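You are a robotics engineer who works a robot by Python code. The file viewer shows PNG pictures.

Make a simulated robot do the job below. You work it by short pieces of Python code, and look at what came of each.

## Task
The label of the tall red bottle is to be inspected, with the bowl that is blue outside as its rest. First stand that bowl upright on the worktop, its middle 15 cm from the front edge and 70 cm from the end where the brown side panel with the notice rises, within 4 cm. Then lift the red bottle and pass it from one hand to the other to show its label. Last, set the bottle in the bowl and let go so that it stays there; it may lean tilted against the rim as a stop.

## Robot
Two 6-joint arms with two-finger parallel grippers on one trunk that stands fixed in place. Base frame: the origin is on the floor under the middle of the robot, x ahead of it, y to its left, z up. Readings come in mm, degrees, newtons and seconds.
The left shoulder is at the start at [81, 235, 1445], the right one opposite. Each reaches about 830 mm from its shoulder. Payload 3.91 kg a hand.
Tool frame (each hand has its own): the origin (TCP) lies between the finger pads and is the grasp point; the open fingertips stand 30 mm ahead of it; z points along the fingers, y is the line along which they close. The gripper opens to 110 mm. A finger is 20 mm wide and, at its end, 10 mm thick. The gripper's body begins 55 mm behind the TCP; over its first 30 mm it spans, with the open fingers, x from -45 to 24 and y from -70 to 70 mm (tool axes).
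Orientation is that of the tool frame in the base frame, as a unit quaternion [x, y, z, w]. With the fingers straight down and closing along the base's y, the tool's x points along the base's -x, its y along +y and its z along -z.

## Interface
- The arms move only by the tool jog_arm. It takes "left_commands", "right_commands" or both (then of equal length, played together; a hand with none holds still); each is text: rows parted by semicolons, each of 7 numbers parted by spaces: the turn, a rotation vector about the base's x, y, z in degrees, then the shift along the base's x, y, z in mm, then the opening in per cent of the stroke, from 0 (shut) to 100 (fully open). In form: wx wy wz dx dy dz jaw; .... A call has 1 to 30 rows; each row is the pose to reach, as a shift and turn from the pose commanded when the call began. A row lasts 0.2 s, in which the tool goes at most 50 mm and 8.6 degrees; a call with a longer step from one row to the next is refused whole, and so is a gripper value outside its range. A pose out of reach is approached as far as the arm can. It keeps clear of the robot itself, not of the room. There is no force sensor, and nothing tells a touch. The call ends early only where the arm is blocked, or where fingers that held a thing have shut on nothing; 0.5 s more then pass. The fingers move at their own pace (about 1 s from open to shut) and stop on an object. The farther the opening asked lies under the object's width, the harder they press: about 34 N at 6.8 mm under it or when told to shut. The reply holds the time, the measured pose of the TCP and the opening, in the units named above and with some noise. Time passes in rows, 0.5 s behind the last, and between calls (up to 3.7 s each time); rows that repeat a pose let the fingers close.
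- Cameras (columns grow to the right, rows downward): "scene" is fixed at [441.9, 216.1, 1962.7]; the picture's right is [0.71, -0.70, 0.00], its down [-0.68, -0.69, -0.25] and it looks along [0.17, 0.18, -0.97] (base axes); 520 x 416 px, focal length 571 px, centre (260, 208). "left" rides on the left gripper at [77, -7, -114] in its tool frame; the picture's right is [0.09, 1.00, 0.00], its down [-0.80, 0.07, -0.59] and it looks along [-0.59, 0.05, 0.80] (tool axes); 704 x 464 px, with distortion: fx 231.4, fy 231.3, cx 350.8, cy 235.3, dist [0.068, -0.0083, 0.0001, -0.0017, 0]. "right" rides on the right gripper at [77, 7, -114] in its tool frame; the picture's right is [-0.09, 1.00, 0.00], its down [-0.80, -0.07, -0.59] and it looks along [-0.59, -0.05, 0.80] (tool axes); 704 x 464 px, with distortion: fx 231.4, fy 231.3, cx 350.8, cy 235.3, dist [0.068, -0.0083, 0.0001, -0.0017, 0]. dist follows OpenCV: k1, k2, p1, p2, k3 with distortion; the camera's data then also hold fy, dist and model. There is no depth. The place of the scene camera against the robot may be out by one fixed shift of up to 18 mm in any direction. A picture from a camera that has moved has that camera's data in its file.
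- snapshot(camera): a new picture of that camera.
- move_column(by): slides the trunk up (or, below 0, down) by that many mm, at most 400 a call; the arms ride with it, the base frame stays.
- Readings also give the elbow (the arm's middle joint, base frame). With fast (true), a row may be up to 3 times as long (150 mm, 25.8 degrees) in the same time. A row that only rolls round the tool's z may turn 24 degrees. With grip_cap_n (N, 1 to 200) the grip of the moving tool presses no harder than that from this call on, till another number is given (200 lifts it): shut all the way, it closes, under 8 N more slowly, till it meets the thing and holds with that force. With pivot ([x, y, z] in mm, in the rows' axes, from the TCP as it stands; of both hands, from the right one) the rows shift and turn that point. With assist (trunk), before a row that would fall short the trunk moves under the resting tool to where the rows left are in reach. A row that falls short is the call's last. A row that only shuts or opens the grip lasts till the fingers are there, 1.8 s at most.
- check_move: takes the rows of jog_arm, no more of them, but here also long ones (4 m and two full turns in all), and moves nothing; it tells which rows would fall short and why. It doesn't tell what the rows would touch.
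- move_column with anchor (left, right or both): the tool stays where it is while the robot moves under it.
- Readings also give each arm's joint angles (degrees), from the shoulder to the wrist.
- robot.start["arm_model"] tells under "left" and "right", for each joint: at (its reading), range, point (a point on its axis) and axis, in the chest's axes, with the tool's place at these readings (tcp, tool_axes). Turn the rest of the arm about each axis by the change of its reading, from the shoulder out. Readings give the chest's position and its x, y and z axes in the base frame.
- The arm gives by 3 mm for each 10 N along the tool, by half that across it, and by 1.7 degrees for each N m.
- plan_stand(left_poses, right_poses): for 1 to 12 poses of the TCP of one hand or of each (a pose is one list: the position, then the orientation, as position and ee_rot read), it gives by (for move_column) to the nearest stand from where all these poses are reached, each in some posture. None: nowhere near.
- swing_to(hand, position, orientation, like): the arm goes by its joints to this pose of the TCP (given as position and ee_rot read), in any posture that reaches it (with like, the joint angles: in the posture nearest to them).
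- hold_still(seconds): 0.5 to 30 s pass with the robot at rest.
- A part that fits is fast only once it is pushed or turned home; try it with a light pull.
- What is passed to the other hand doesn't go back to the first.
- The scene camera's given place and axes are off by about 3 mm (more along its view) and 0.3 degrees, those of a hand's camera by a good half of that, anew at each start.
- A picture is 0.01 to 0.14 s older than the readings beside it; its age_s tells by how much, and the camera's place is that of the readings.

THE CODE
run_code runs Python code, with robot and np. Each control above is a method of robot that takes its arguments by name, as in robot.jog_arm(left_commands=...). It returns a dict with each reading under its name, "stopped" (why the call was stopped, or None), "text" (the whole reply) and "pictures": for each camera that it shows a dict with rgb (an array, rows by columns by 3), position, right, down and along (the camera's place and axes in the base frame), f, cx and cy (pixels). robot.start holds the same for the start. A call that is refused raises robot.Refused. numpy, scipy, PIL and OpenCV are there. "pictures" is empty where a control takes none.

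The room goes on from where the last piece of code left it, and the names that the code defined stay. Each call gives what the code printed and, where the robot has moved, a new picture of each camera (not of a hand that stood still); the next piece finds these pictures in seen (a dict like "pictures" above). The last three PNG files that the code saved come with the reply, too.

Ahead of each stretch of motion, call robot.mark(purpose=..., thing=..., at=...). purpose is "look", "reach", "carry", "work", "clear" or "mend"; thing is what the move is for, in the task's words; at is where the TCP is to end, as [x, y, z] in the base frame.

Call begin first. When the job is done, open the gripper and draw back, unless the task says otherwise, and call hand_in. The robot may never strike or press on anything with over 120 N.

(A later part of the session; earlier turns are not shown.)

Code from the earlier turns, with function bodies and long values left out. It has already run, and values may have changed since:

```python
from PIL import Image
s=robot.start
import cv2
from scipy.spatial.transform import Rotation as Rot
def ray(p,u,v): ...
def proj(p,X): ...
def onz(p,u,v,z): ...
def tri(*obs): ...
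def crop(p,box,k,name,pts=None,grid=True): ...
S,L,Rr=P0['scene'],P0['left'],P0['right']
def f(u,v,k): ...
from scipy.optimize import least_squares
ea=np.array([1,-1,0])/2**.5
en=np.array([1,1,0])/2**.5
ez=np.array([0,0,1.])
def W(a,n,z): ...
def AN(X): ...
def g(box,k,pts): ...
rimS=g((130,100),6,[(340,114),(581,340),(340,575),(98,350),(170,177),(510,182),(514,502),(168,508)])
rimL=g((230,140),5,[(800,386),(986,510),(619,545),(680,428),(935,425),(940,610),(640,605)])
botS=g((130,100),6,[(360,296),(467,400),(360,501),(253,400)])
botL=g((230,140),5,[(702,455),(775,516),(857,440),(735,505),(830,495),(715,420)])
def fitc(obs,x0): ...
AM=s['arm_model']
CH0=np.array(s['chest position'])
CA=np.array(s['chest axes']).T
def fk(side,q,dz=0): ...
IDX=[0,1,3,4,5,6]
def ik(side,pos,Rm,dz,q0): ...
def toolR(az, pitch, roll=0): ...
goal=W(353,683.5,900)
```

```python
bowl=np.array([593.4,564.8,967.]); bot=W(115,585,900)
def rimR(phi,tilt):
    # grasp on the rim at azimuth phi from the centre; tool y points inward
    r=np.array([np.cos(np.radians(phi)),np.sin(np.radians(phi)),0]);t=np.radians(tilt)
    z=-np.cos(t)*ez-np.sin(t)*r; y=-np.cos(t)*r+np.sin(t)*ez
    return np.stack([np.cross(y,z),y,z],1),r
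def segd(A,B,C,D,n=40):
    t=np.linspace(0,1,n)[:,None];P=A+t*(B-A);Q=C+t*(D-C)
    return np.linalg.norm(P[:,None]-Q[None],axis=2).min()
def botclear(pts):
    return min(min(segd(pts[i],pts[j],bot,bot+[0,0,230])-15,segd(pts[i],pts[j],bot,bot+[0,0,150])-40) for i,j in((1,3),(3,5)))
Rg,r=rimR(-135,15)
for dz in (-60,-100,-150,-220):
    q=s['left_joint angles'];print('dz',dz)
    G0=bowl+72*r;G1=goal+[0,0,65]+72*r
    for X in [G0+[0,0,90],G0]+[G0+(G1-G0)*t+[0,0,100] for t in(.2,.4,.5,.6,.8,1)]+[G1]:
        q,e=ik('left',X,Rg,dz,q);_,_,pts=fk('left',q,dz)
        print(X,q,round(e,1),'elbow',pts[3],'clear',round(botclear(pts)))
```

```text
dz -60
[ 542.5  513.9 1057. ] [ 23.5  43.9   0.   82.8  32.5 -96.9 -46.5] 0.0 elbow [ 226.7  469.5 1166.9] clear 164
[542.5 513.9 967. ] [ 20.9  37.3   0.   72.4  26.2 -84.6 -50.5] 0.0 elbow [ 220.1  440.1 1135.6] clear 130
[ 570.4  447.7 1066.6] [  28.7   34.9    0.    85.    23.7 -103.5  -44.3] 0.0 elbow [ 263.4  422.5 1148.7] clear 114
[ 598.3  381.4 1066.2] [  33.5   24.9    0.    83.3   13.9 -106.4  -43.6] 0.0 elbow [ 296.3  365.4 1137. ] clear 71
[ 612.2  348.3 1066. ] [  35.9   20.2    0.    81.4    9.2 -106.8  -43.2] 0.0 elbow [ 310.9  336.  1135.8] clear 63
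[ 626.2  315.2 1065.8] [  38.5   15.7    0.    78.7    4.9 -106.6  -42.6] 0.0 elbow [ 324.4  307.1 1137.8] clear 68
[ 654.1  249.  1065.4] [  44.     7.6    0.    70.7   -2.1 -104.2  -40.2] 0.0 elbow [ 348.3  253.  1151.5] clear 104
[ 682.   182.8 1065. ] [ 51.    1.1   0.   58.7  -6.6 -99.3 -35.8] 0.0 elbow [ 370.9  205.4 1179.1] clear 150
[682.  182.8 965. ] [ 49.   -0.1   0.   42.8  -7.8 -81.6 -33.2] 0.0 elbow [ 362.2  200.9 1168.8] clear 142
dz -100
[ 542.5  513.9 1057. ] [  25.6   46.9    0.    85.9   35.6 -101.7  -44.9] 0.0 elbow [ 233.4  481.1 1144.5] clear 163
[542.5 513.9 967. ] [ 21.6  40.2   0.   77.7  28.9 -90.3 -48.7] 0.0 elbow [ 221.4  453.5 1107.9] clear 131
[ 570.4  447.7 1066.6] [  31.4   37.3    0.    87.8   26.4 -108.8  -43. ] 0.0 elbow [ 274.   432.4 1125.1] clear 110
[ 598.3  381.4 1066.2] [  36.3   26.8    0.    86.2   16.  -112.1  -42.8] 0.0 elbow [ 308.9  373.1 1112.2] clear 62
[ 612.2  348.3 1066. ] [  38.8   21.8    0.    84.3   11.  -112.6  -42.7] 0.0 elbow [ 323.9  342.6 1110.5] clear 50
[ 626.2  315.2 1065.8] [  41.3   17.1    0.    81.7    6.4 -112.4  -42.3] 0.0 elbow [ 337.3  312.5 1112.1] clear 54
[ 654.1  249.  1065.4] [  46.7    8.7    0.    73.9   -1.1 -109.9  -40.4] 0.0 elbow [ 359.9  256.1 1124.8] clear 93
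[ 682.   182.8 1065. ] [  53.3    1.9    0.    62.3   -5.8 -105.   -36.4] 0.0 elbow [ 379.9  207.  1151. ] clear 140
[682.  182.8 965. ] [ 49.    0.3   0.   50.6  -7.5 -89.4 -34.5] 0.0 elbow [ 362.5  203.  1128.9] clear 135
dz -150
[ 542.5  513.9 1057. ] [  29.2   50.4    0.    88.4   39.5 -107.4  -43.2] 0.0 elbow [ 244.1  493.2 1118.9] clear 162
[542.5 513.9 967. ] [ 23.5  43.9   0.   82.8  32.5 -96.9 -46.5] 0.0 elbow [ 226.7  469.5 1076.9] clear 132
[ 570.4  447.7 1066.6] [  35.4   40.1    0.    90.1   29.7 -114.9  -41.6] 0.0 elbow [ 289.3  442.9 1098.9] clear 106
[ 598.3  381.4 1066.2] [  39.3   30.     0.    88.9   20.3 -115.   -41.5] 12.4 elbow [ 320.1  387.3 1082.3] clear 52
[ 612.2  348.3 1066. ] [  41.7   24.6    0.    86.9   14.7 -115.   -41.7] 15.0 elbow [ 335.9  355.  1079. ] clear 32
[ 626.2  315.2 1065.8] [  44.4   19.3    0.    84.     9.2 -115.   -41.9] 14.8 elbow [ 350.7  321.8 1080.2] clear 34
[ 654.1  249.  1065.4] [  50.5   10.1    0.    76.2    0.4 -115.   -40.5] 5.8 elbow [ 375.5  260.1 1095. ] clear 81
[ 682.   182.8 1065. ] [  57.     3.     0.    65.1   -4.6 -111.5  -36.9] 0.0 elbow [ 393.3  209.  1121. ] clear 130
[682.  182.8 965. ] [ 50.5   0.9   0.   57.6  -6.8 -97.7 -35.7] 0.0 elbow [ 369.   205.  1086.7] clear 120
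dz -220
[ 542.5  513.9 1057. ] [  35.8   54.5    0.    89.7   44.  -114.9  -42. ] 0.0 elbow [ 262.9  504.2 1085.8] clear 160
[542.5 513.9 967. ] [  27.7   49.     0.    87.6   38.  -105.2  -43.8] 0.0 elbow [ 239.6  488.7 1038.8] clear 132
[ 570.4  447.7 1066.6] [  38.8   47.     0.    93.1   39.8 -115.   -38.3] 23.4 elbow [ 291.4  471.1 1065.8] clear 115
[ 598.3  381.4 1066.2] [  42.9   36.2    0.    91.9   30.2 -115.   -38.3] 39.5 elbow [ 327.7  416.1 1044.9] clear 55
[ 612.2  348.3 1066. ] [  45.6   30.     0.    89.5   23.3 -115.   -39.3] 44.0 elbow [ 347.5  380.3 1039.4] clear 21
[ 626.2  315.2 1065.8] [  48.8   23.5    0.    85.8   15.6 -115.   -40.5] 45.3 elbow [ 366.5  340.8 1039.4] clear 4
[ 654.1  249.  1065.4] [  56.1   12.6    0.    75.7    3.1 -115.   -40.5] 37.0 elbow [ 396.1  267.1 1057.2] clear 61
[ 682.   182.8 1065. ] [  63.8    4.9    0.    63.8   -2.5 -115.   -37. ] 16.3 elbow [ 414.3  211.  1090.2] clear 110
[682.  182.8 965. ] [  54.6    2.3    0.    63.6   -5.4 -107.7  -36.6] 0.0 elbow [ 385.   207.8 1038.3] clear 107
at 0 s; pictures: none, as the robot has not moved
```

```python
from scipy.interpolate import PchipInterpolator,CubicSpline
cur={}
def upd(r):
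    global last
    last=r
    for sd in('left','right'):
        if sd+'_position' in r:
            cur[sd]=dict(p=np.array(r[sd+'_position'],float),R=Rot.from_quat(r[sd+'_ee_rot']).as_matrix(),o=r[sd+'_opening'],q=r[sd+'_joint angles'])
upd(s); jaw={'left':100,'right':100}
def plan(side,keys,N,ease=True):
    # keys: (time 0..1, position, R, jaw); smooth path from the present pose
    p0,R0=cur[side]['p'],cur[side]['R']
    T=[0]+[k[0] for k in keys]
    V=[np.r_[0,0,0,0,0,0,jaw[side]]]
    for t,p,Rm,j in keys:
        V.append(np.r_[V[-1][:3] if Rm is None else Rot.from_matrix(Rm@R0.T).as_rotvec(degrees=True),V[-1][3:6] if p is None else np.array(p)-p0,V[-1][6] if j is None else j])
    u=np.arange(1,N+1)/N
    if ease: u=.25*u+.75*(3*u**2-2*u**3)
    rows=PchipInterpolator(T,np.array(V))(u);rows[:,6]=rows[:,6].clip(0,100)
    d=np.diff(np.vstack([V[0],rows]),axis=0)
    print(side,'max step',np.linalg.norm(d[:,:3],axis=1).max().round(1),'deg',np.linalg.norm(d[:,3:6],axis=1).max().round(1),'mm')
    return rows
def txt(rows): return '; '.join(' '.join(f'{x:.2f}' for x in r) for r in rows)
def go(left=None,right=None,check=False,**kw):
    a={}
    if left is not None:a['left_commands']=txt(left)
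    if right is not None:a['right_commands']=txt(right)
    if check:
        r=robot.check_move(**a);print(r['text']);return r
    r=robot.jog_arm(**a,**kw);upd(r)
    if left is not None: jaw['left']=left[-1][6]
    if right is not None: jaw['right']=right[-1][6]
    print(r['text']);return r
pre=G0+[0,0,100]+8*r
robot.mark(purpose='reach',thing='bowl that is blue outside',at=[round(float(x)) for x in G0])
o=robot.move_column(by=-60);upd(o);print(o['text'])
rl=plan('left',[(1,pre,Rg,45)],16)
rr=plan('right',[(1,[520,-20,1100],toolR(48,22,180),100)],16)
go(rl,rr,check=True);
```

```text
t: 1.3
left_position: [374.5, 468.6, 1162.8]
left_ee_rot: [0.0, 1.0, -0.001, -0.002]
left_opening: 110.1
left_joint angles: [1.8, 80.9, 0.0, 117.2, 82.6, -95.7, 27.3]
left_elbow: [103.9, 580.7, 1329.2]
right_position: [596.1, 69.8, 1133.7]
right_ee_rot: [0.0, 1.0, -0.001, 0.0]
right_opening: 110.0
right_joint angles: [60.9, -21.3, 0.0, 56.4, -4.6, -114.3, 28.8]
right_elbow: [351.0, -64.7, 1224.3]
trunk travel left (down, up): [-880.0, 60.0]
chest position: [5.3, 3.7, 1385.3]
chest axes: [[1.0, 0.0, -0.0038], [0.0, 1.0, -0.0027], [0.0038, 0.0027, 1.0]]
left max step 4.1 deg 16.5 mm
right max step 7.0 deg 10.5 mm
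right hand would fall short: row 2, 3, 4, 5, 6, 7, 8, 9, 10, 11, 12, 13, 14, 15, 16 (row 2: the arm would meet the robot's body; short by 4.0 mm and 3.0 degrees; the last pose is in reach with the trunk moved by -200.0 mm; with assist the robot looks for a place from which the rows are in reach)
at 1 s; pictures: scene, right, left
```

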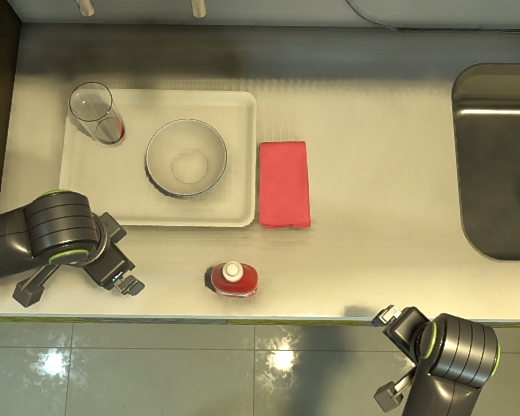

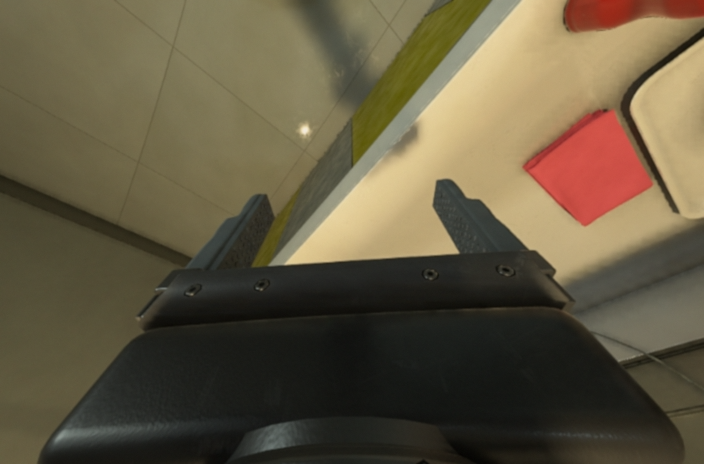

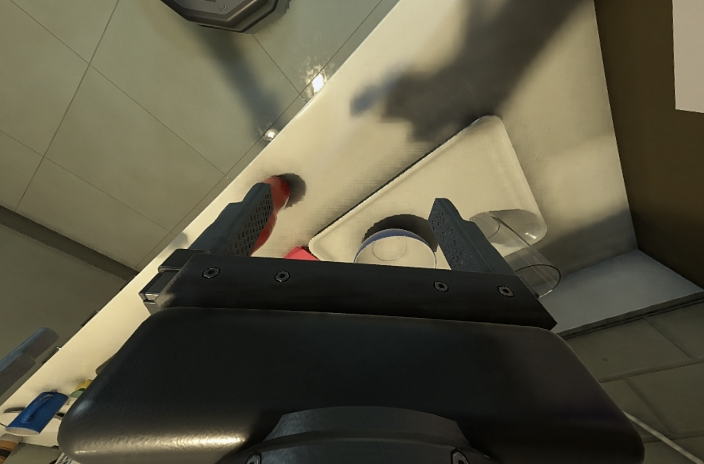

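```python
P1=dict(seen)
for az,pitch in[(45,15),(50,15),(50,25),(55,20),(60,20)]:
    Rm=toolR(az,pitch,180)
    o=robot.plan_stand(right_poses=[list(goal+[0,0,125])+list(Rot.from_matrix(Rm).as_quat())]);print(az,pitch,o['text'])
for X in ([520,-80,1130],[560,-40,1150],[580,-20,1170],[600,-20,1150],[620,-20,1130],[620,-40,1130],[640,100,1200],[660,140,1220]):
    Rm=toolR(50,20,180)
    q,e=ik('right',np.array(X,float),Rm,-60,cur['right']['q']);print(X,q,round(e,1),fk('right',q,-60)[2][3])
    go(right=plan('right',[(1,X,Rm,100)],16),check=True)
```

```text
45 15 by: None
50 15 by: None
50 25 by: None
55 20 by: None
60 20 by: None
[520, -80, 1130] [  9.3  -1.3   0.  116.4  46.2 -71.9 -39.8] 0.0 [ 157.3 -224.6 1043.3]
right max step 7.2 deg 14.4 mm
right hand would fall short: row 2, 3, 4, 5, 6, 7, 8, 9, 10, 11, 12, 13, 14, 15, 16 (row 2: the arm would meet the robot's body; short by 6.0 mm and 3.0 degrees; another posture of the arm reaches the last pose; with assist the robot looks for a place from which the rows are in reach)
[560, -40, 1150] [ 17.1  -7.1   0.  110.   39.7 -72.6 -39.1] 0.0 [ 200.3 -186.4 1058.6]
right max step 7.2 deg 10.0 mm
right hand would fall short: row 3, 4, 5, 6, 7, 8, 9, 10, 11, 12, 13, 14, 15, 16 (row 3: the arm would meet the robot's body; short by 9.0 mm and 7.0 degrees; another posture of the arm reaches the last pose; with assist the robot looks for a place from which the rows are in reach)
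[580, -20, 1170] [ 22.   -9.1   0.  107.1  36.6 -73.2 -37.1] 0.0 [ 225.6 -171.4 1071.1]
right max step 7.2 deg 8.4 mm
right hand would fall short: row 3, 4, 5, 6, 7, 8, 9, 10, 11, 12, 13, 14, 15, 16 (row 3: the arm would meet the robot's body; short by 7.0 mm and 6.0 degrees; another posture of the arm reaches the last pose; with assist the robot looks for a place from which the rows are in reach)
[600, -20, 1150] [ 23.1  -7.7   0.  101.   38.8 -68.6 -39.8] 0.0 [ 232.7 -179.4 1072.8]
right max step 7.2 deg 7.8 mm
right hand would fall short: row 3, 4, 5, 6, 7, 8, 9, 10, 11, 12, 13, 14, 15, 16 (row 3: the arm would meet the robot's body; short by 6.0 mm and 6.0 degrees; another posture of the arm reaches the last pose; with assist the robot looks for a place from which the rows are in reach)
[620, -20, 1130] [ 24.5  -6.3   0.   94.4  41.3 -64.2 -42.9] 0.0 [ 241.7 -186.3 1075.9]
right max step 7.2 deg 8.0 mm
right hand would fall short: row 3, 4, 5, 6, 7, 8, 9, 10, 11, 12, 13, 14, 15, 16 (row 3: the arm would meet the robot's body; short by 6.0 mm and 5.0 degrees; another posture of the arm reaches the last pose; with assist the robot looks for a place from which the rows are in reach)
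[620, -40, 1130] [ 24.2  -3.1   0.   95.1  44.3 -64.4 -42.4] 0.0 [ 242.5 -205.8 1073.9]
right max step 7.2 deg 9.6 mm
right hand would fall short: row 3, 4, 5, 6, 7, 8, 9, 10, 11, 12, 13, 14, 15, 16 (row 3: the arm would meet the robot's body; short by 7.0 mm and 5.0 degrees; another posture of the arm reaches the last pose; with assist the robot looks for a place from which the rows are in reach)
[640, 100, 1200] [ 36.2 -20.9   0.   87.1  23.8 -64.  -36.1] 0.0 [ 275.7  -92.6 1126.7]
right max step 7.2 deg 7.3 mm
right hand would fall short: row 3, 4, 5, 6, 7, 8, 9, 10, 11, 12, 13, 14, 15, 16 (row 3: the arm would meet the robot's body; short by 6.0 mm and 6.0 degrees; the last pose is in reach with the trunk moved by -100.0 mm; with assist the robot looks for a place from which the rows are in reach)
[660, 140, 1220] [ 43.3 -22.4   0.   78.6  21.2 -59.7 -32.8] 0.0 [ 298.8  -77.8 1153.7]
right max step 7.2 deg 11.0 mm
right hand would fall short: row 3, 4, 5, 6, 7, 8, 9, 10, 11, 12, 13, 14, 15, 16 (row 3: the arm would meet the robot's body; short by 8.0 mm and 5.0 degrees; the last pose is in reach with the trunk moved by -100.0 mm; with assist the robot looks for a place from which the rows are in reach)
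at 1 s; pictures: scene
```

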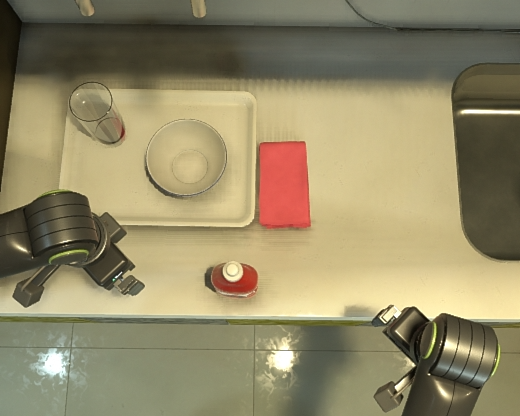

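```python
import re
def jrows(side,Q,dz):
    p0,R0,_=fk(side,cur[side]['q'],dz);rows=[]
    for q in Q:
        p,Rm,_=fk(side,q,dz);rows.append(np.r_[Rot.from_matrix(Rm@R0.T).as_rotvec(degrees=True),p-p0,jaw[side]])
    return np.array(rows)
q0=np.array(cur['right']['q'])
for j1 in (20,30,40,50,60,70,80,90,100):
    qa=q0.copy();qa[1]=2
    qb=np.array([j1,2,0,45,20,-45,-10.])
    Q=[(q0+qa)/2,qa]+[qa+(qb-qa)*t for t in(.33,.67,1)]+[qb+[0,-k,0,0,0,0,0] for k in range(1,26)]
    t=robot.check_move(right_commands=txt(jrows('right',Q,-60)))['text']
    m=re.search(r'\(row (\d+): ([^;]*)',t)
    print(j1,(Q[int(m[1])-1][1],m[2]) if m else t)
```

```text
20 (np.float64(-13.0), "the arm would meet the robot's body")
30 (np.float64(-16.0), "the arm would meet the robot's body")
40 (np.float64(-19.0), "the arm would meet the robot's body")
50 (np.float64(-21.0), "the arm would meet the robot's body")
60 (np.float64(-23.0), "the arm would meet the robot's body")
70 every row is in reach
80 (np.float64(-23.0), "the arm would meet the robot's body")
90 (np.float64(-21.0), "the arm would meet the robot's body")
100 (np.float64(-19.0), "the arm would meet the robot's body")
at 1 s; pictures: scene
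```

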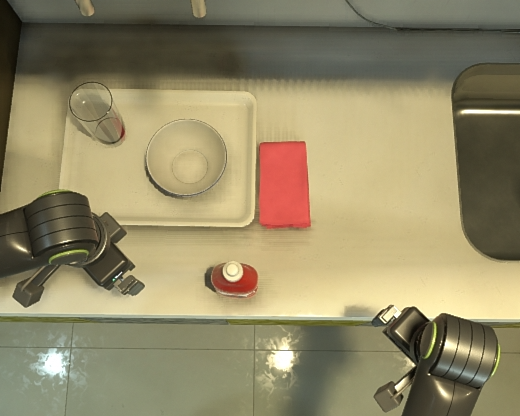

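```python
import io,contextlib
def quiet(fn,*a,**k):
    with contextlib.redirect_stdout(io.StringIO()): return fn(*a,**k)
for dz in(-220,-260,-300,-350):
  for az,pitch in[(45,15),(50,15),(50,25),(55,20)]:
    Rm=toolR(az,pitch,180);X=goal+[0,0,125-60-dz]
    rows=quiet(plan,'right',[(.15,[620,0,1134],None,100),(.5,[680,0,1230],Rm,100),(1,X,Rm,100)],24,False)
    print(dz,az,pitch,robot.check_move(right_commands=txt(rows))['text'][:200])
print(robot.plan_stand(right_poses=[[700,150,1025]+list(Rot.from_matrix(toolR(50,20,180)).as_quat())]))
```

```text
-220 45 15 right hand would fall short: row 2, 3, 24 (row 2: joint 5 at its end (1 is at the shoulder); short by 16.0 mm and 0.0 degrees; another posture of the arm reaches the last pose; with assist the robot l
-220 50 15 right hand would fall short: row 2, 3 (row 2: joint 5 at its end (1 is at the shoulder); short by 16.0 mm and 0.0 degrees; another posture of the arm reaches the last pose; with assist the robot looks
-220 50 25 right hand would fall short: row 2, 3 (row 2: joint 5 at its end (1 is at the shoulder); short by 16.0 mm and 0.0 degrees; another posture of the arm reaches the last pose; with assist the robot looks
-220 55 20 right hand would fall short: row 2, 3 (row 2: joint 5 at its end (1 is at the shoulder); short by 16.0 mm and 0.0 degrees; another posture of the arm reaches the last pose; with assist the robot looks
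-260 45 15 right hand would fall short: row 2, 3, 24 (row 2: joint 5 at its end (1 is at the shoulder); short by 16.0 mm and 0.0 degrees; the last pose is in reach with the trunk moved by -50.0 mm; with assist t
-260 50 15 right hand would fall short: row 2, 3 (row 2: joint 5 at its end (1 is at the shoulder); short by 16.0 mm and 0.0 degrees; another posture of the arm reaches the last pose; with assist the robot looks
-260 50 25 right hand would fall short: row 2, 3 (row 2: joint 5 at its end (1 is at the shoulder); short by 16.0 mm and 0.0 degrees; another posture of the arm reaches the last pose; with assist the robot looks
-260 55 20 right hand would fall short: row 2, 3 (row 2: joint 5 at its end (1 is at the shoulder); short by 16.0 mm and 0.0 degrees; another posture of the arm reaches the last pose; with assist the robot looks
-300 45 15 right hand would fall short: row 2, 3 (row 2: joint 5 at its end (1 is at the shoulder); short by 16.0 mm and 0.0 degrees; another posture of the arm reaches the last pose; with assist the robot looks
-300 50 15 right hand would fall short: row 2, 3 (row 2: joint 5 at its end (1 is at the shoulder); short by 16.0 mm and 0.0 degrees; another posture of the arm reaches the last pose; with assist the robot looks
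-300 50 25 right hand would fall short: row 2, 3 (row 2: joint 5 at its end (1 is at the shoulder); short by 16.0 mm and 0.0 degrees; another posture of the arm reaches the last pose; with assist the robot looks
-300 55 20 right hand would fall short: row 2, 3 (row 2: joint 5 at its end (1 is at the shoulder); short by 16.0 mm and 0.0 degrees; another posture of the arm reaches the last pose; with assist the robot looks
-350 45 15 right hand would fall short: row 2, 3 (row 2: joint 5 at its end (1 is at the shoulder); short by 16.0 mm and 0.0 degrees; another posture of the arm reaches the last pose; with assist the robot looks
-350 50 15 right hand would fall short: row 2, 3 (row 2: joint 5 at its end (1 is at the shoulder); short by 16.0 mm and 0.0 degrees; another posture of the arm reaches the last pose; with assist the robot looks
-350 50 25 right hand would fall short: row 2, 3 (row 2: joint 5 at its end (1 is at the shoulder); short by 16.0 mm and 0.0 degrees; another posture of the arm reaches the last pose; with assist the robot looks
-350 55 20 right hand would fall short: row 2, 3 (row 2: joint 5 at its end (1 is at the shoulder); short by 16.0 mm and 0.0 degrees; another posture of the arm reaches the last pose; with assist the robot looks
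{'stopped': None, 'text': 'by: -300.0', 'by': -300.0, 'pictures': {}}
at 1 s; pictures: scene
```

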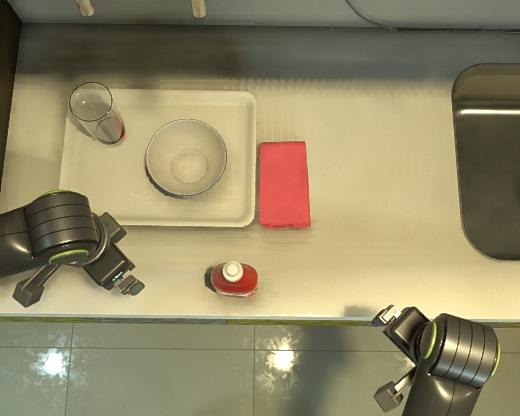

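```python
DZ=-60
def ease(N):
    u=np.arange(1,N+1)/N;return .25*u+.75*(3*u**2-2*u**3)
def jplan(side,X,Rm,N):
    q0=np.array(cur[side]['q']);off=cur[side]['p']-fk(side,q0,DZ)[0]
    q,e=ik(side,np.array(X,float)-off,Rm,DZ,q0);print(side,q,round(e,1))
    rows=jrows(side,[q0+(q-q0)*t for t in ease(N)],DZ)
    d=np.diff(np.vstack([np.zeros(7),rows]),axis=0)
    print(side,'max step',np.linalg.norm(d[:,:3],axis=1).max().round(1),'deg',np.linalg.norm(d[:,3:6],axis=1).max().round(1),'mm')
    return rows
Rg,r=rimR(-135,15)
rl=plan('left',[(1,G0+[0,0,75]+6*r,Rg,45)],13)
rr=jplan('right',[585,-40,1170],toolR(52,45,180),13)
print(rr[::3])
c=go(rl,rr,check=True)
if 'every row' in c['text']: go(rl,rr)
```

```text
left max step 5.0 deg 21.9 mm
right [  34.3   -6.1    0.   104.9   25.7 -100.5  -28. ] 0.0
right max step 7.3 deg 13.7 mm
[[   1.5   -0.6    1.5    2.    -2.5   -0.3  100. ]
 [  10.4   -6.4   11.5   12.8  -22.2    0.6  100. ]
 [  18.8  -18.9   26.3   16.3  -56.7    9.4  100. ]
 [  21.2  -33.3   40.8    3.5  -91.6   25.1  100. ]
 [  20.3  -41.8   49.2  -11.1 -109.8   36.3  100. ]]
every row is in reach
t: 5.0
left_position: [536.6, 506.5, 1043.0]
left_ee_rot: [0.381, 0.915, 0.12, 0.052]
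left_opening: 50.9
left_joint angles: [20.9, 43.4, 0.0, 85.9, 32.4, -96.3, -45.0]
left_elbow: [211.6, 468.0, 1158.5]
right_position: [583.7, -39.3, 1168.6]
right_ee_rot: [-0.404, 0.831, 0.166, 0.344]
right_opening: 110.0
right_joint angles: [33.8, -6.6, 0.0, 105.2, 25.0, -100.3, -28.5]
right_elbow: [286.8, -175.2, 1104.2]
left joints allow a turn about the tool's z of: [120.0, -210.0]
right joints allow a turn about the tool's z of: [200.0, -140.0]
trunk travel left (down, up): [-880.0, 60.0]
chest position: [6.1, 2.7, 1383.4]
chest axes: [[1.0, 0.0, -0.0041], [0.0, 1.0, -0.0018], [0.0041, 0.0018, 1.0]]
at 5 s; pictures: scene, right, left
```

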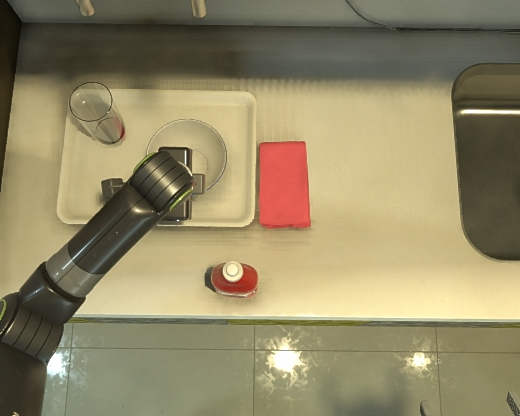

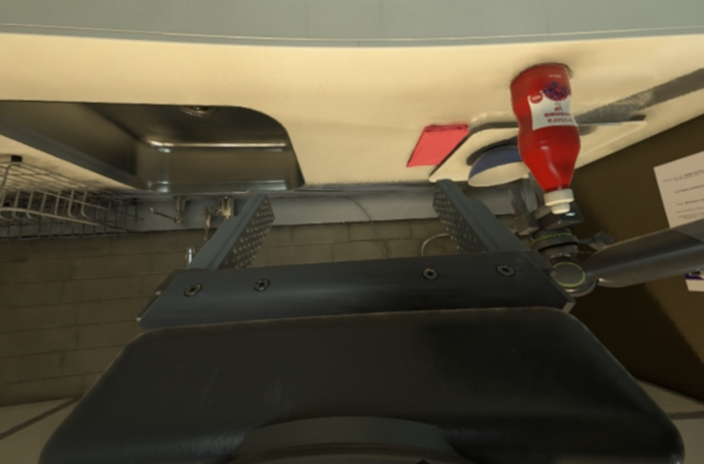

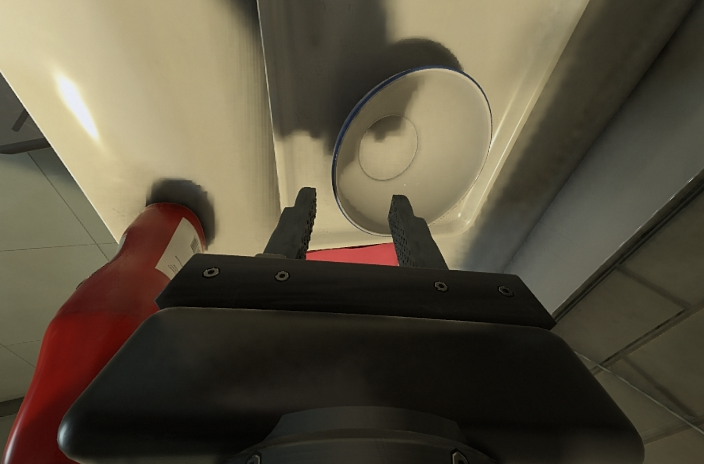

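```python
P2=dict(seen)
from PIL import ImageDraw
def ortho(p,O,U,V,ur,vr,k,name,step=10):
    # view on the plane through O, U to the right, V upward
    us=np.arange(ur[0],ur[1],1/k);vs=np.arange(vr[1],vr[0],-1/k)
    X=O+us[None,:,None]*U+vs[:,None,None]*V
    c=(X-p['position']);z=c@p['along'];x=c@p['right']/z;y=c@p['down']/z
    if 'dist' in p:
        k1,k2,p1,p2,_=p['dist'];r2=x*x+y*y;m=1+k1*r2+k2*r2*r2
        x,y=x*m+2*p1*x*y+p2*(r2+2*x*x),y*m+p1*(r2+2*y*y)+2*p2*x*y
    a=cv2.remap(p['rgb'],(p['cx']+p['f']*x).astype('f4'),(p['cy']+p.get('fy',p['f'])*y).astype('f4'),cv2.INTER_CUBIC)
    im=Image.fromarray(a);d=ImageDraw.Draw(im)
    for u in range(int(np.ceil(ur[0]/step))*step,ur[1],step):
        for v in range(int(np.ceil(vr[0]/step))*step,vr[1],step):
            x=(u-ur[0])*k;y=(vr[1]-v)*k;d.ellipse([x-1,y-1,x+1,y+1],fill='cyan' if u and v else 'lime')
            if u==int(np.ceil(ur[0]/step))*step:d.text((x+3,y-5),str(v),fill='cyan')
        d.text(((u-ur[0])*k-6,2),str(u),fill='cyan')
    im.save(name);return im
def side(p,C,ur,vr,k,name):
    d=C-p['position'];d[2]=0;d/=np.linalg.norm(d);U=np.cross(d,ez)
    print('cam',p['position'],'U',AN(U)*100,'dist',np.linalg.norm((C-p['position'])[:2]))
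    return ortho(p,C,U,ez,ur,vr,k,name)
side(P2['right'],bot.copy(),(-80,80),(-40,280),4,'a.png')
side(P2['right'],np.array([593.4,564.8,900]),(-110,110),(-30,110),6,'b.png')
crop(P2['left'],(320,50,510,250),6,'c.png')
```

```text
cam [ 495.6 -142.2 1194.9] U [70.6 70.8 -0. ] dist 474.5405990736402
cam [ 495.6 -142.2 1194.9] U [79.7 60.4  0. ] dist 713.7323307795436
at 5 s; pictures: a.png, b.png, c.png
```

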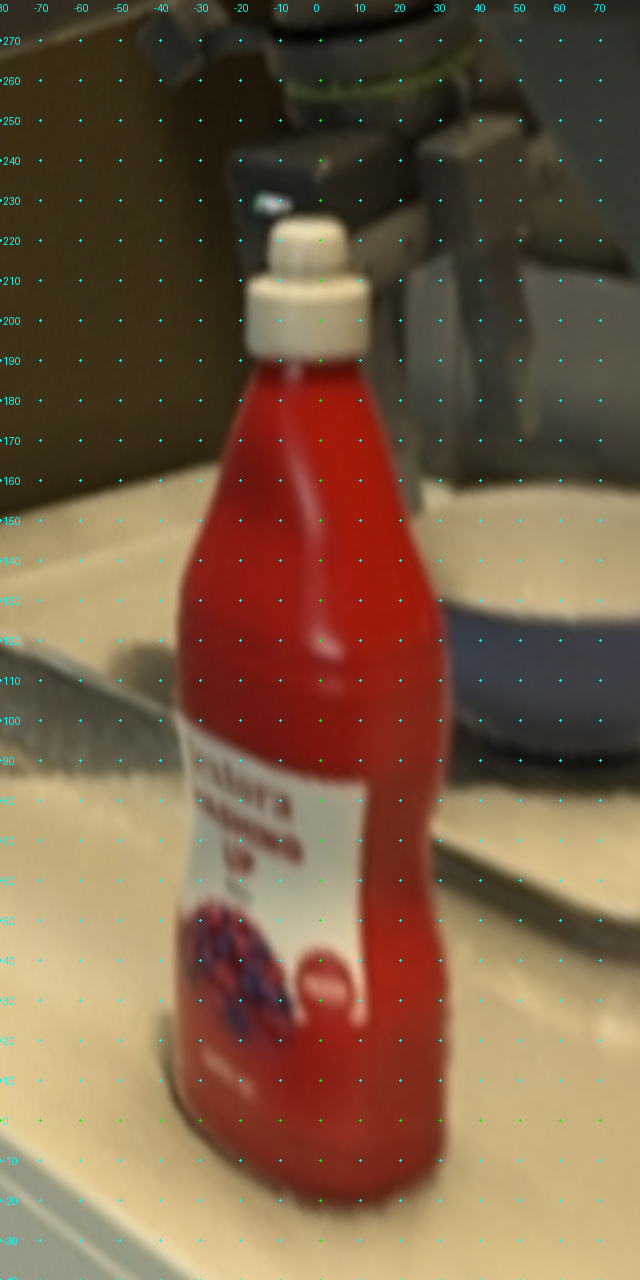

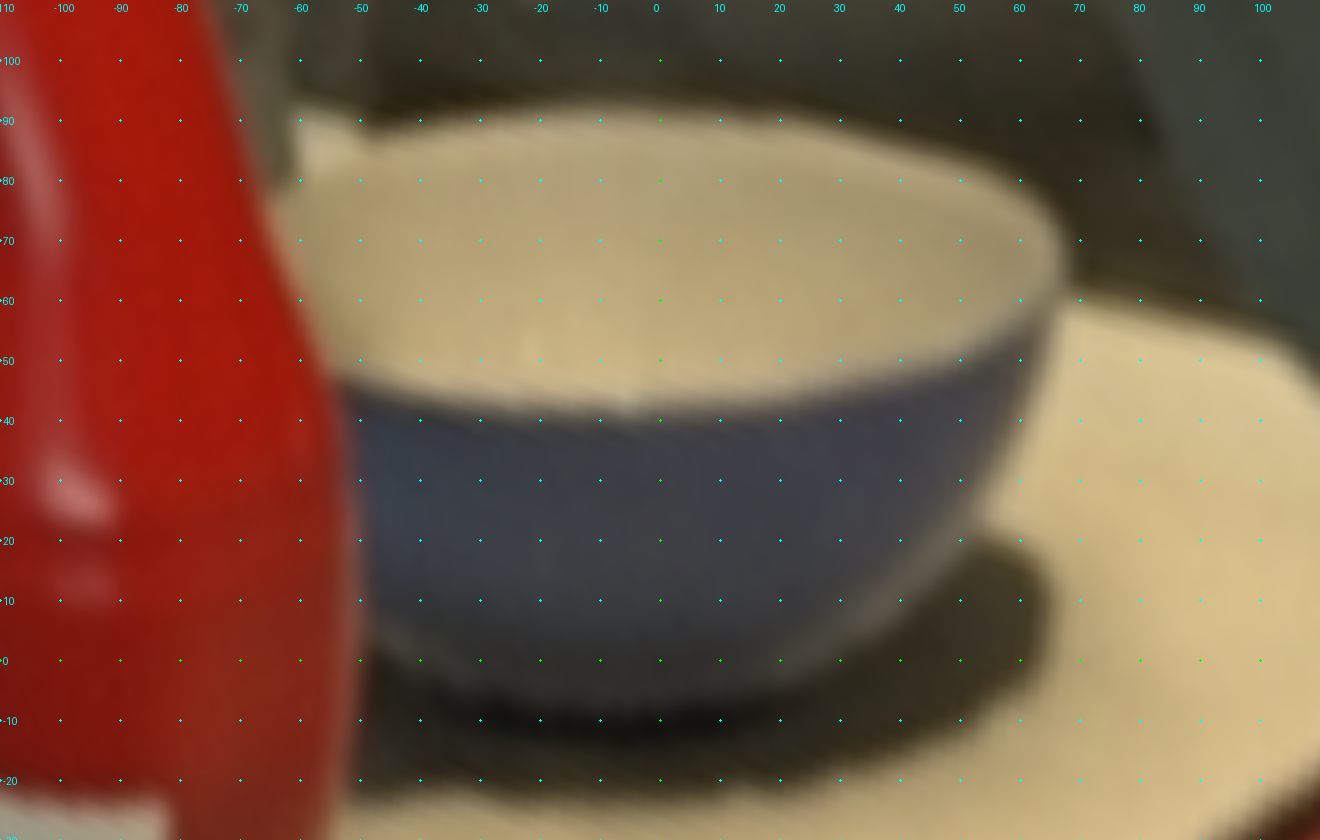

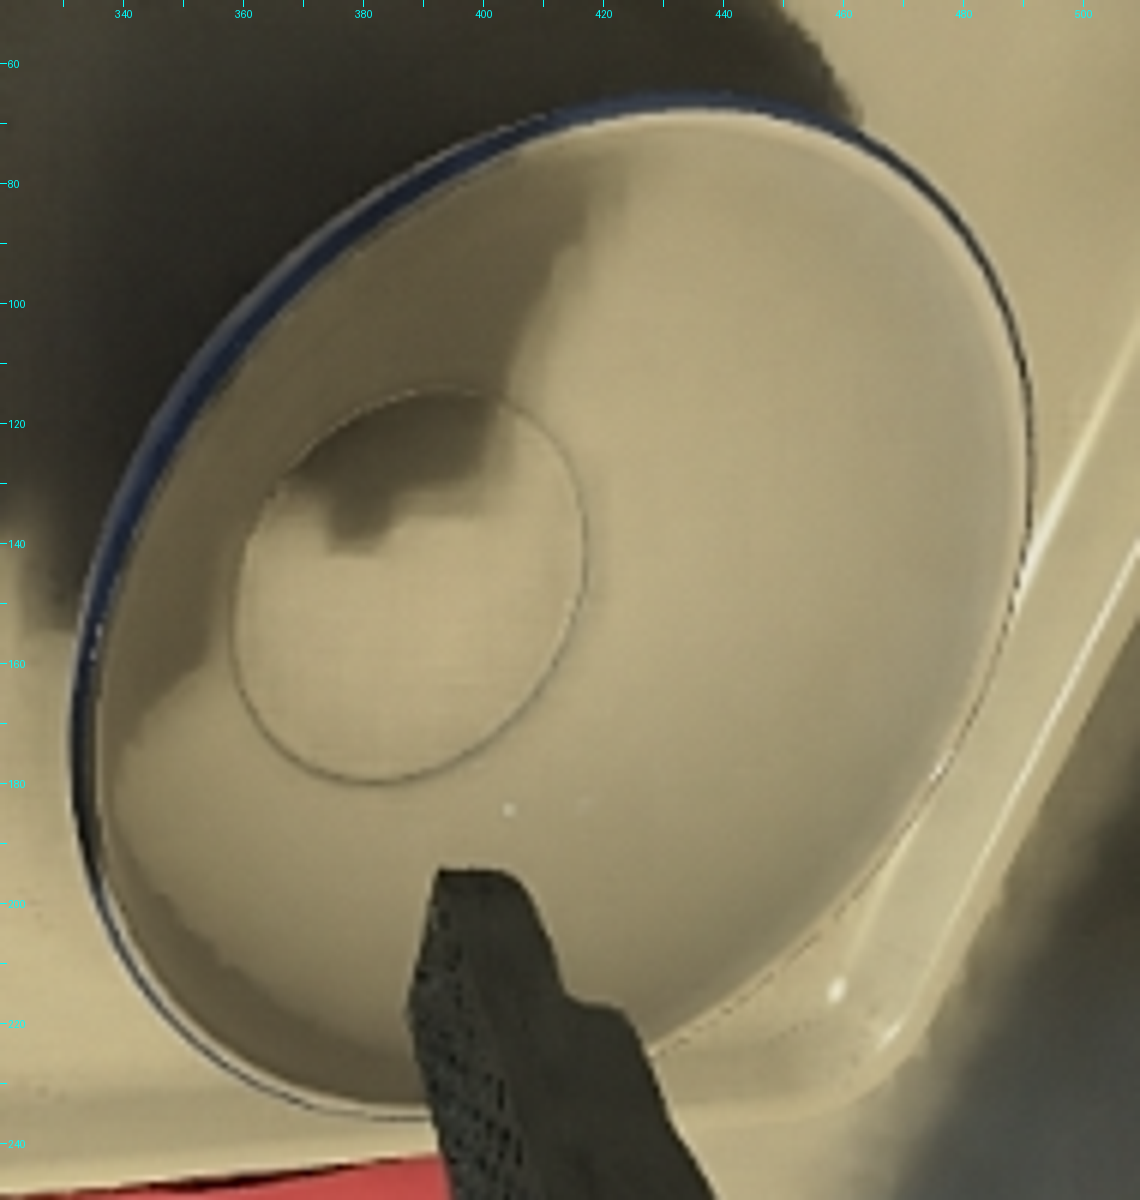

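```python
L2=P2['left'];R2=P2['right']
rimL2=g((320,50),6,[(700,108),(860,141),(970,246),(1028,440),(1000,650),(900,845),(740,997),(380,1115),(200,1042),(103,890),(97,720),(135,545),(250,345),(400,212),(550,133)])
botL2=g((320,50),6,[(440,388),(540,425),(586,540),(545,680),(465,757),(375,783),(275,742),(231,620),(262,510),(340,420)])
print(fitc([(L2,rimL2),(L,rimL)],[580,550,970,70]))
print(fitc([(L2,rimL2),(L,rimL),(S,rimS)],[580,550,970,70]))
print(fitc([(L2,botL2),(L,botL)],[580,550,910,30]))
print(fitc([(L2,botL2),(L,botL),(S,botS)],[580,550,910,30]))
def fitz(p,pts,z):
    X=np.array([onz(p,u,v,z) for u,v in pts])[:,:2]
    o=least_squares(lambda x:np.linalg.norm(X-x[:2],axis=1)-x[2],[*X.mean(0),50]);return o.x,round(float(np.std(o.fun)),2)
for z in(962,966,970,974):print(z,fitz(L2,rimL2,z),fitz(L,rimL,z),fitz(S,rimS,z))
for z in(904,908,912,916):print(z,fitz(L2,botL2,z),fitz(L,botL,z),fitz(S,botS,z))
for z in (895,900,905):
    print(z,[AN(onz(L2,u,v,z)) for u,v in[(0,72),(118,242)]],[AN(onz(R2,u,v,z)) for u,v in[(2,33),(350,46),(700,35)]])
crop(L2,(0,40,260,464),3,'a.png')
crop(R2,(250,0,620,220),4,'b.png')
```

```text
(array([589.1, 564.5, 970.2,  73.2]), array([ 0.2,  0.5, -0.1, -0.7, -0.5, -0.2, -2.2, -0.6,  0.5,  0.8, -0.7, -0. ,  0.5,  0.1,  0.4, -1.1,  1. ,  0.3,  0. , -2. ,  2.4,  1.3]))
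(array([593. , 565.2, 965.2,  74.9]), array([ 0.8,  1. ,  0.3, -0.4, -0.3, -0. , -2.1, -0.3,  0.9,  1.3, -0.2,  0.6,  1.1,  0.8,  1. , -1.9,  0.9, -1. , -1.1, -2.3,  2.4,  0.2, -0.3,  0.7,  0.5,
       -1.9,  0.6, -1. ,  1.7, -1.8]))
(array([587.3, 563.3, 913.4,  34.3]), array([ 0.3,  0.1, -0.6, -0.8, -0.7, -0.7, -0.6, -0.3, -0.2,  0.5,  0.5,  1.9, -0.4,  0.6,  0.2,  0.3]))
(array([593.1, 565.2, 904.2,  35.4]), array([ 0.5, -0.3, -1.4, -1.4, -0.9, -0.3,  0.4,  0.9,  0.9,  1.2, -0.1,  2.2, -0.6,  0.6,  0.5, -0.5,  1.3, -0.4, -2. , -0.8]))
962 (array([594.5, 565.7,  76.3]), 0.57) (array([597.7, 567.1,  75.6]), 0.68) (array([594.1, 565.5,  74.9]), 0.97)
966 (array([591.5, 565.1,  74.7]), 0.56) (array([594.5, 566. ,  74.8]), 0.68) (array([593.5, 564.1,  74.6]), 0.96)
970 (array([588.6, 564.5,  73. ]), 0.55) (array([591.3, 564.9,  74. ]), 0.67) (array([592.8, 562.7,  74.3]), 0.96)
974 (array([585.6, 563.8,  71.4]), 0.54) (array([588.1, 563.7,  73.2]), 0.66) (array([592.2, 561.3,  74. ]), 0.96)
904 (array([592. , 564.7,  35.3]), 0.18) (array([594.7, 565.3,  35.3]), 0.46) (array([594.4, 566.3,  34.9]), 0.14)
908 (array([589.8, 564.2,  34.8]), 0.17) (array([591.9, 564.3,  35. ]), 0.45) (array([593.8, 565. ,  34.8]), 0.14)
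912 (array([587.6, 563.7,  34.2]), 0.17) (array([589.2, 563.3,  34.6]), 0.45) (array([593.2, 563.6,  34.7]), 0.14)
916 (array([585.3, 563.3,  33.6]), 0.17) (array([586.4, 562.4,  34.3]), 0.45) (array([592.6, 562.3,  34.5]), 0.14)
895 [array([-22. , 531.7, 895. ]), array([122.7, 531.6, 895. ])] [array([819.3, 530.6, 895. ]), array([418. , 528.3, 895. ]), array([-70.9, 531.6, 895. ])]
900 [array([-22.7, 535.1, 900. ]), array([119.2, 535. , 900. ])] [array([813.2, 525.9, 900. ]), array([418.5, 523.6, 900. ]), array([-62.2, 526.9, 900. ])]
905 [array([-23.3, 538.4, 905. ]), array([115.7, 538.3, 905. ])] [array([807. , 521.2, 905. ]), array([419.1, 519. , 905. ]), array([-53.5, 522.2, 905. ])]
at 5 s; pictures: a.png, b.png
```

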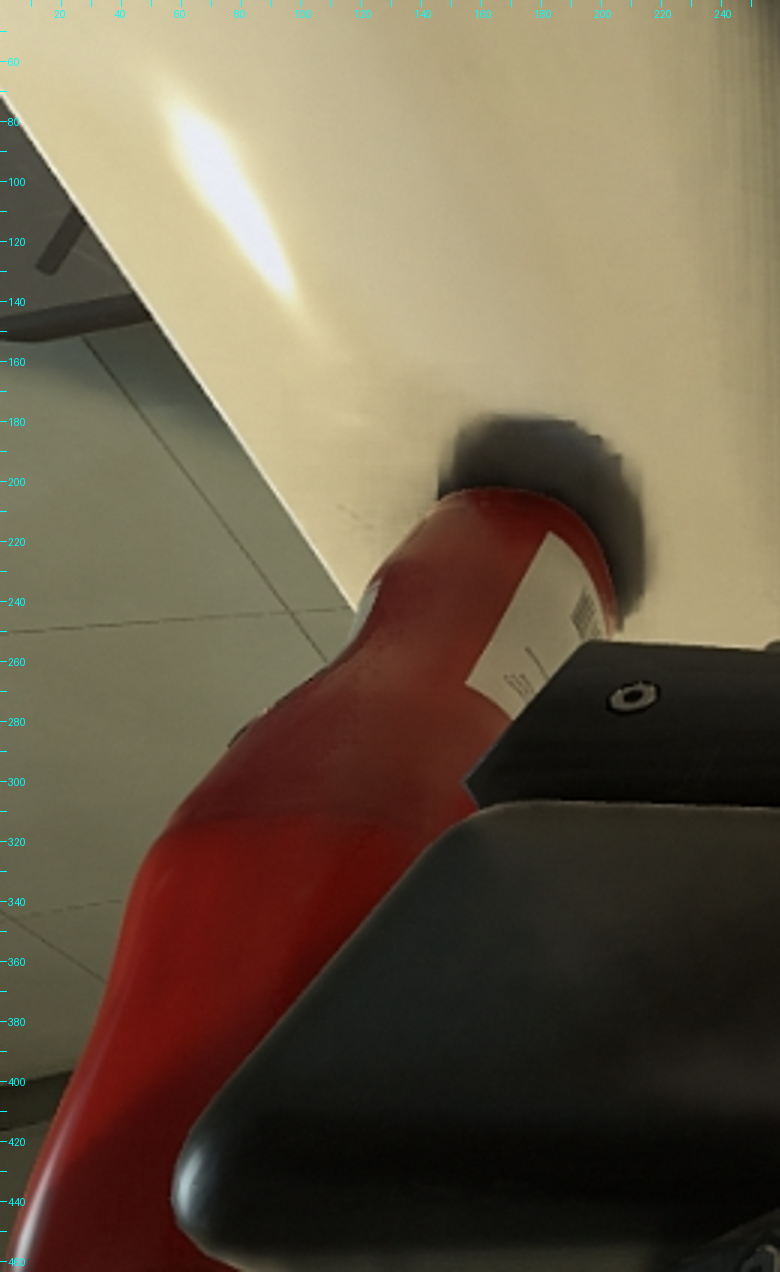

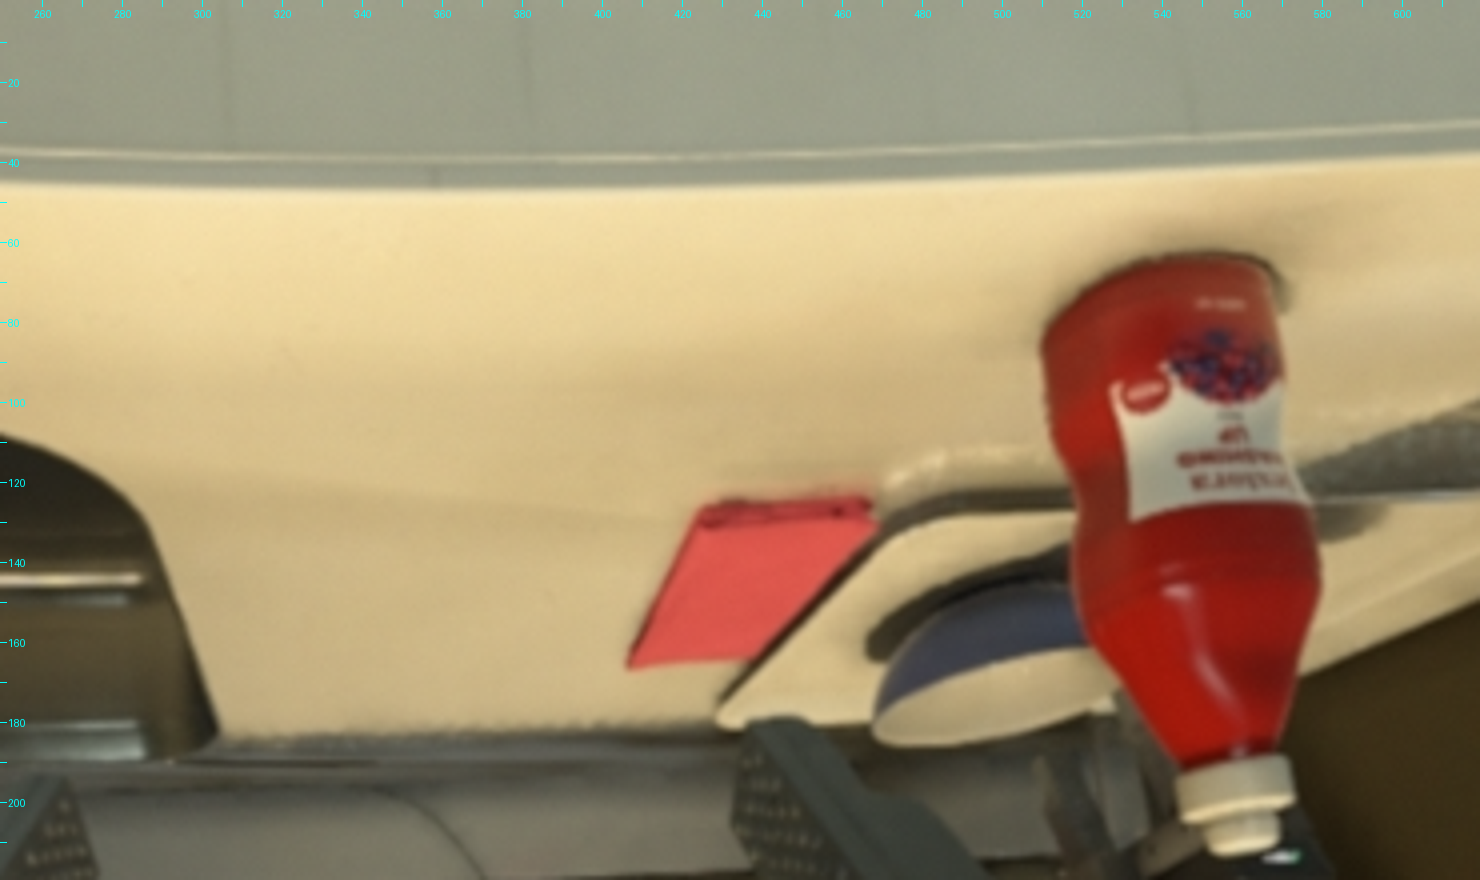

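```python
bowl=np.array([591.,565,967])
Rg,r=rimR(-135,17)
G0=bowl+73*r-4*Rg[:,2]
robot.mark(purpose='reach',thing='bowl that is blue outside',at=[round(float(x)) for x in G0])
rl=plan('left',[(.55,G0-32*Rg[:,2]-2*r,Rg,35),(1,G0,Rg,30)],7)
rl=np.vstack([rl,np.r_[rl[-1,:6],0]])
print(G0);go(rl);
```

```text
left max step 0.7 deg 14.1 mm
[538.6 512.6 970.8]
t: 7.2
left_position: [540.4, 515.8, 970.1]
left_ee_rot: [0.377, 0.915, 0.135, 0.056]
left_opening: 9.6
left_joint angles: [18.8, 38.1, 0.0, 76.8, 25.9, -84.8, -48.5]
left_elbow: [203.9, 442.8, 1135.8]
right_position: [583.6, -39.2, 1168.6]
right_ee_rot: [-0.404, 0.831, 0.166, 0.344]
right_opening: 110.0
right_joint angles: [33.8, -6.6, 0.0, 105.2, 25.0, -100.3, -28.5]
right_elbow: [286.8, -175.2, 1104.2]
left joints allow a turn about the tool's z of: [120.0, -220.0]
trunk travel left (down, up): [-880.0, 60.0]
chest position: [6.0, 2.6, 1383.4]
chest axes: [[1.0, 0.0, -0.004], [0.0, 1.0, -0.0017], [0.004, 0.0017, 1.0]]
at 7 s; pictures: scene, left
```

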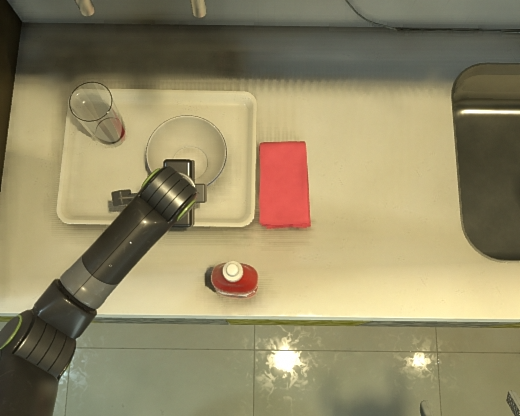

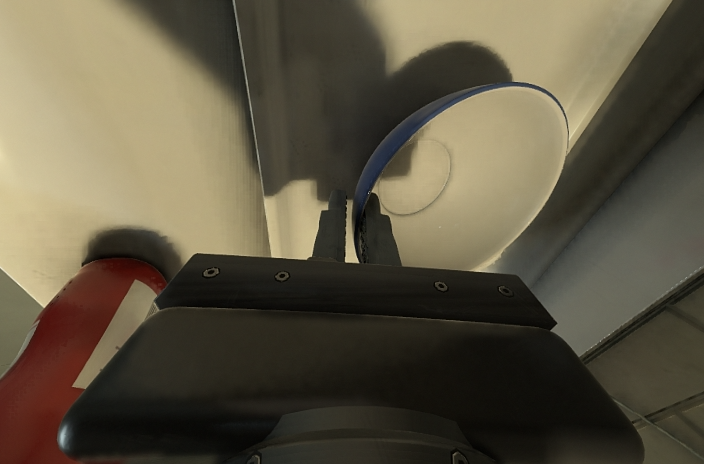

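```python
o=robot.snapshot(camera='left');print(o['text']);L3=o['pictures']['left']
crop(L3,(300,60,590,290),5,'a.png')
```

```text
taken
at 7 s; pictures: a.png
```

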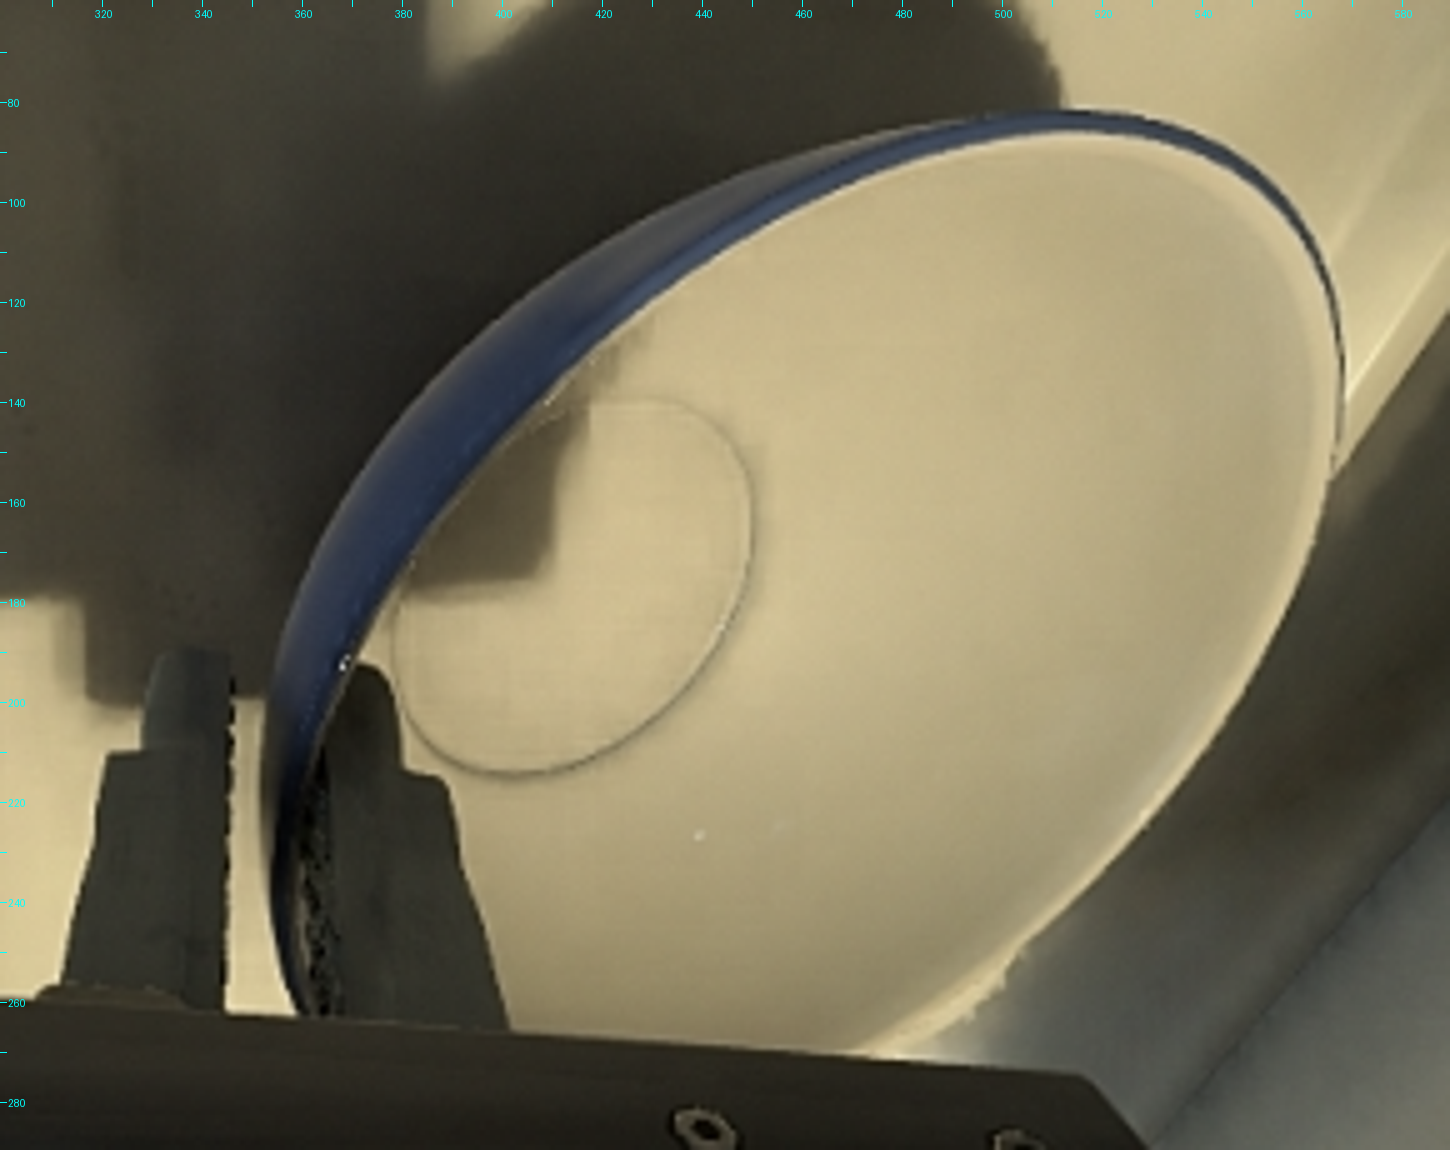

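```python
rim3=g((300,60),5,[(1075,131),(1220,167),(1310,262),(1341,400),(1305,575),(1215,735),(1090,880),(900,168),(750,238),(600,345),(480,460),(390,595),(325,730),(298,850)])
bot3=g((300,60),5,[(640,397),(720,425),(753,510),(722,628),(650,724),(515,776),(430,745),(393,650)])
def fitbowl(p,rim,bt,c0,R=74.3,D=60.5,rb=35.05):
    def res(x):
        n=np.array([x[3],x[4],1]);n/=np.linalg.norm(n);out=[]
        for pts,c,rad in((rim,x[:3],R),(bt,x[:3]-D*n,rb)):
            for u,v in pts:
                o,d=ray(p,u,v);X=o+d*((c-o)@n)/(d@n);out.append(np.linalg.norm(X-c)-rad)
        return out
    o=least_squares(res,[*c0,0,0]);n=np.array([o.x[3],o.x[4],1]);n/=np.linalg.norm(n)
    print('rim centre',o.x[:3],'tilt a,n deg',np.degrees([n@ea,n@en]),'bottom',o.x[:3]-D*n,'rms',np.std(o.fun).round(2));return o.x[:3],n
fitbowl(L2,rimL2,botL2,bowl);fitbowl(L3,rim3,bot3,bowl)
print(L3['position'],seen['left']['position'],o.keys())
o=robot.snapshot(camera='right');R3=o['pictures']['right']
side(R3,np.array([593.4,564.8,900]),(-110,110),(-30,110),6,'b.png');
```

```text
rim centre [590.7 564.9 967.5] tilt a,n deg [0.  0.5] bottom [590.3 564.5 907. ] rms 0.44
rim centre [594.3 568.7 969.5] tilt a,n deg [0.2 1.1] bottom [593.3 568.  909. ] rms 0.48
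[ 455.   540.6 1076.9] [ 455.   540.6 1076.9] dict_keys(['stopped', 'text', 'taken', 'pictures'])
cam [ 495.5 -142.1 1194.8] U [79.7 60.3  0. ] dist 713.6469855607883
at 7 s; pictures: b.png
```

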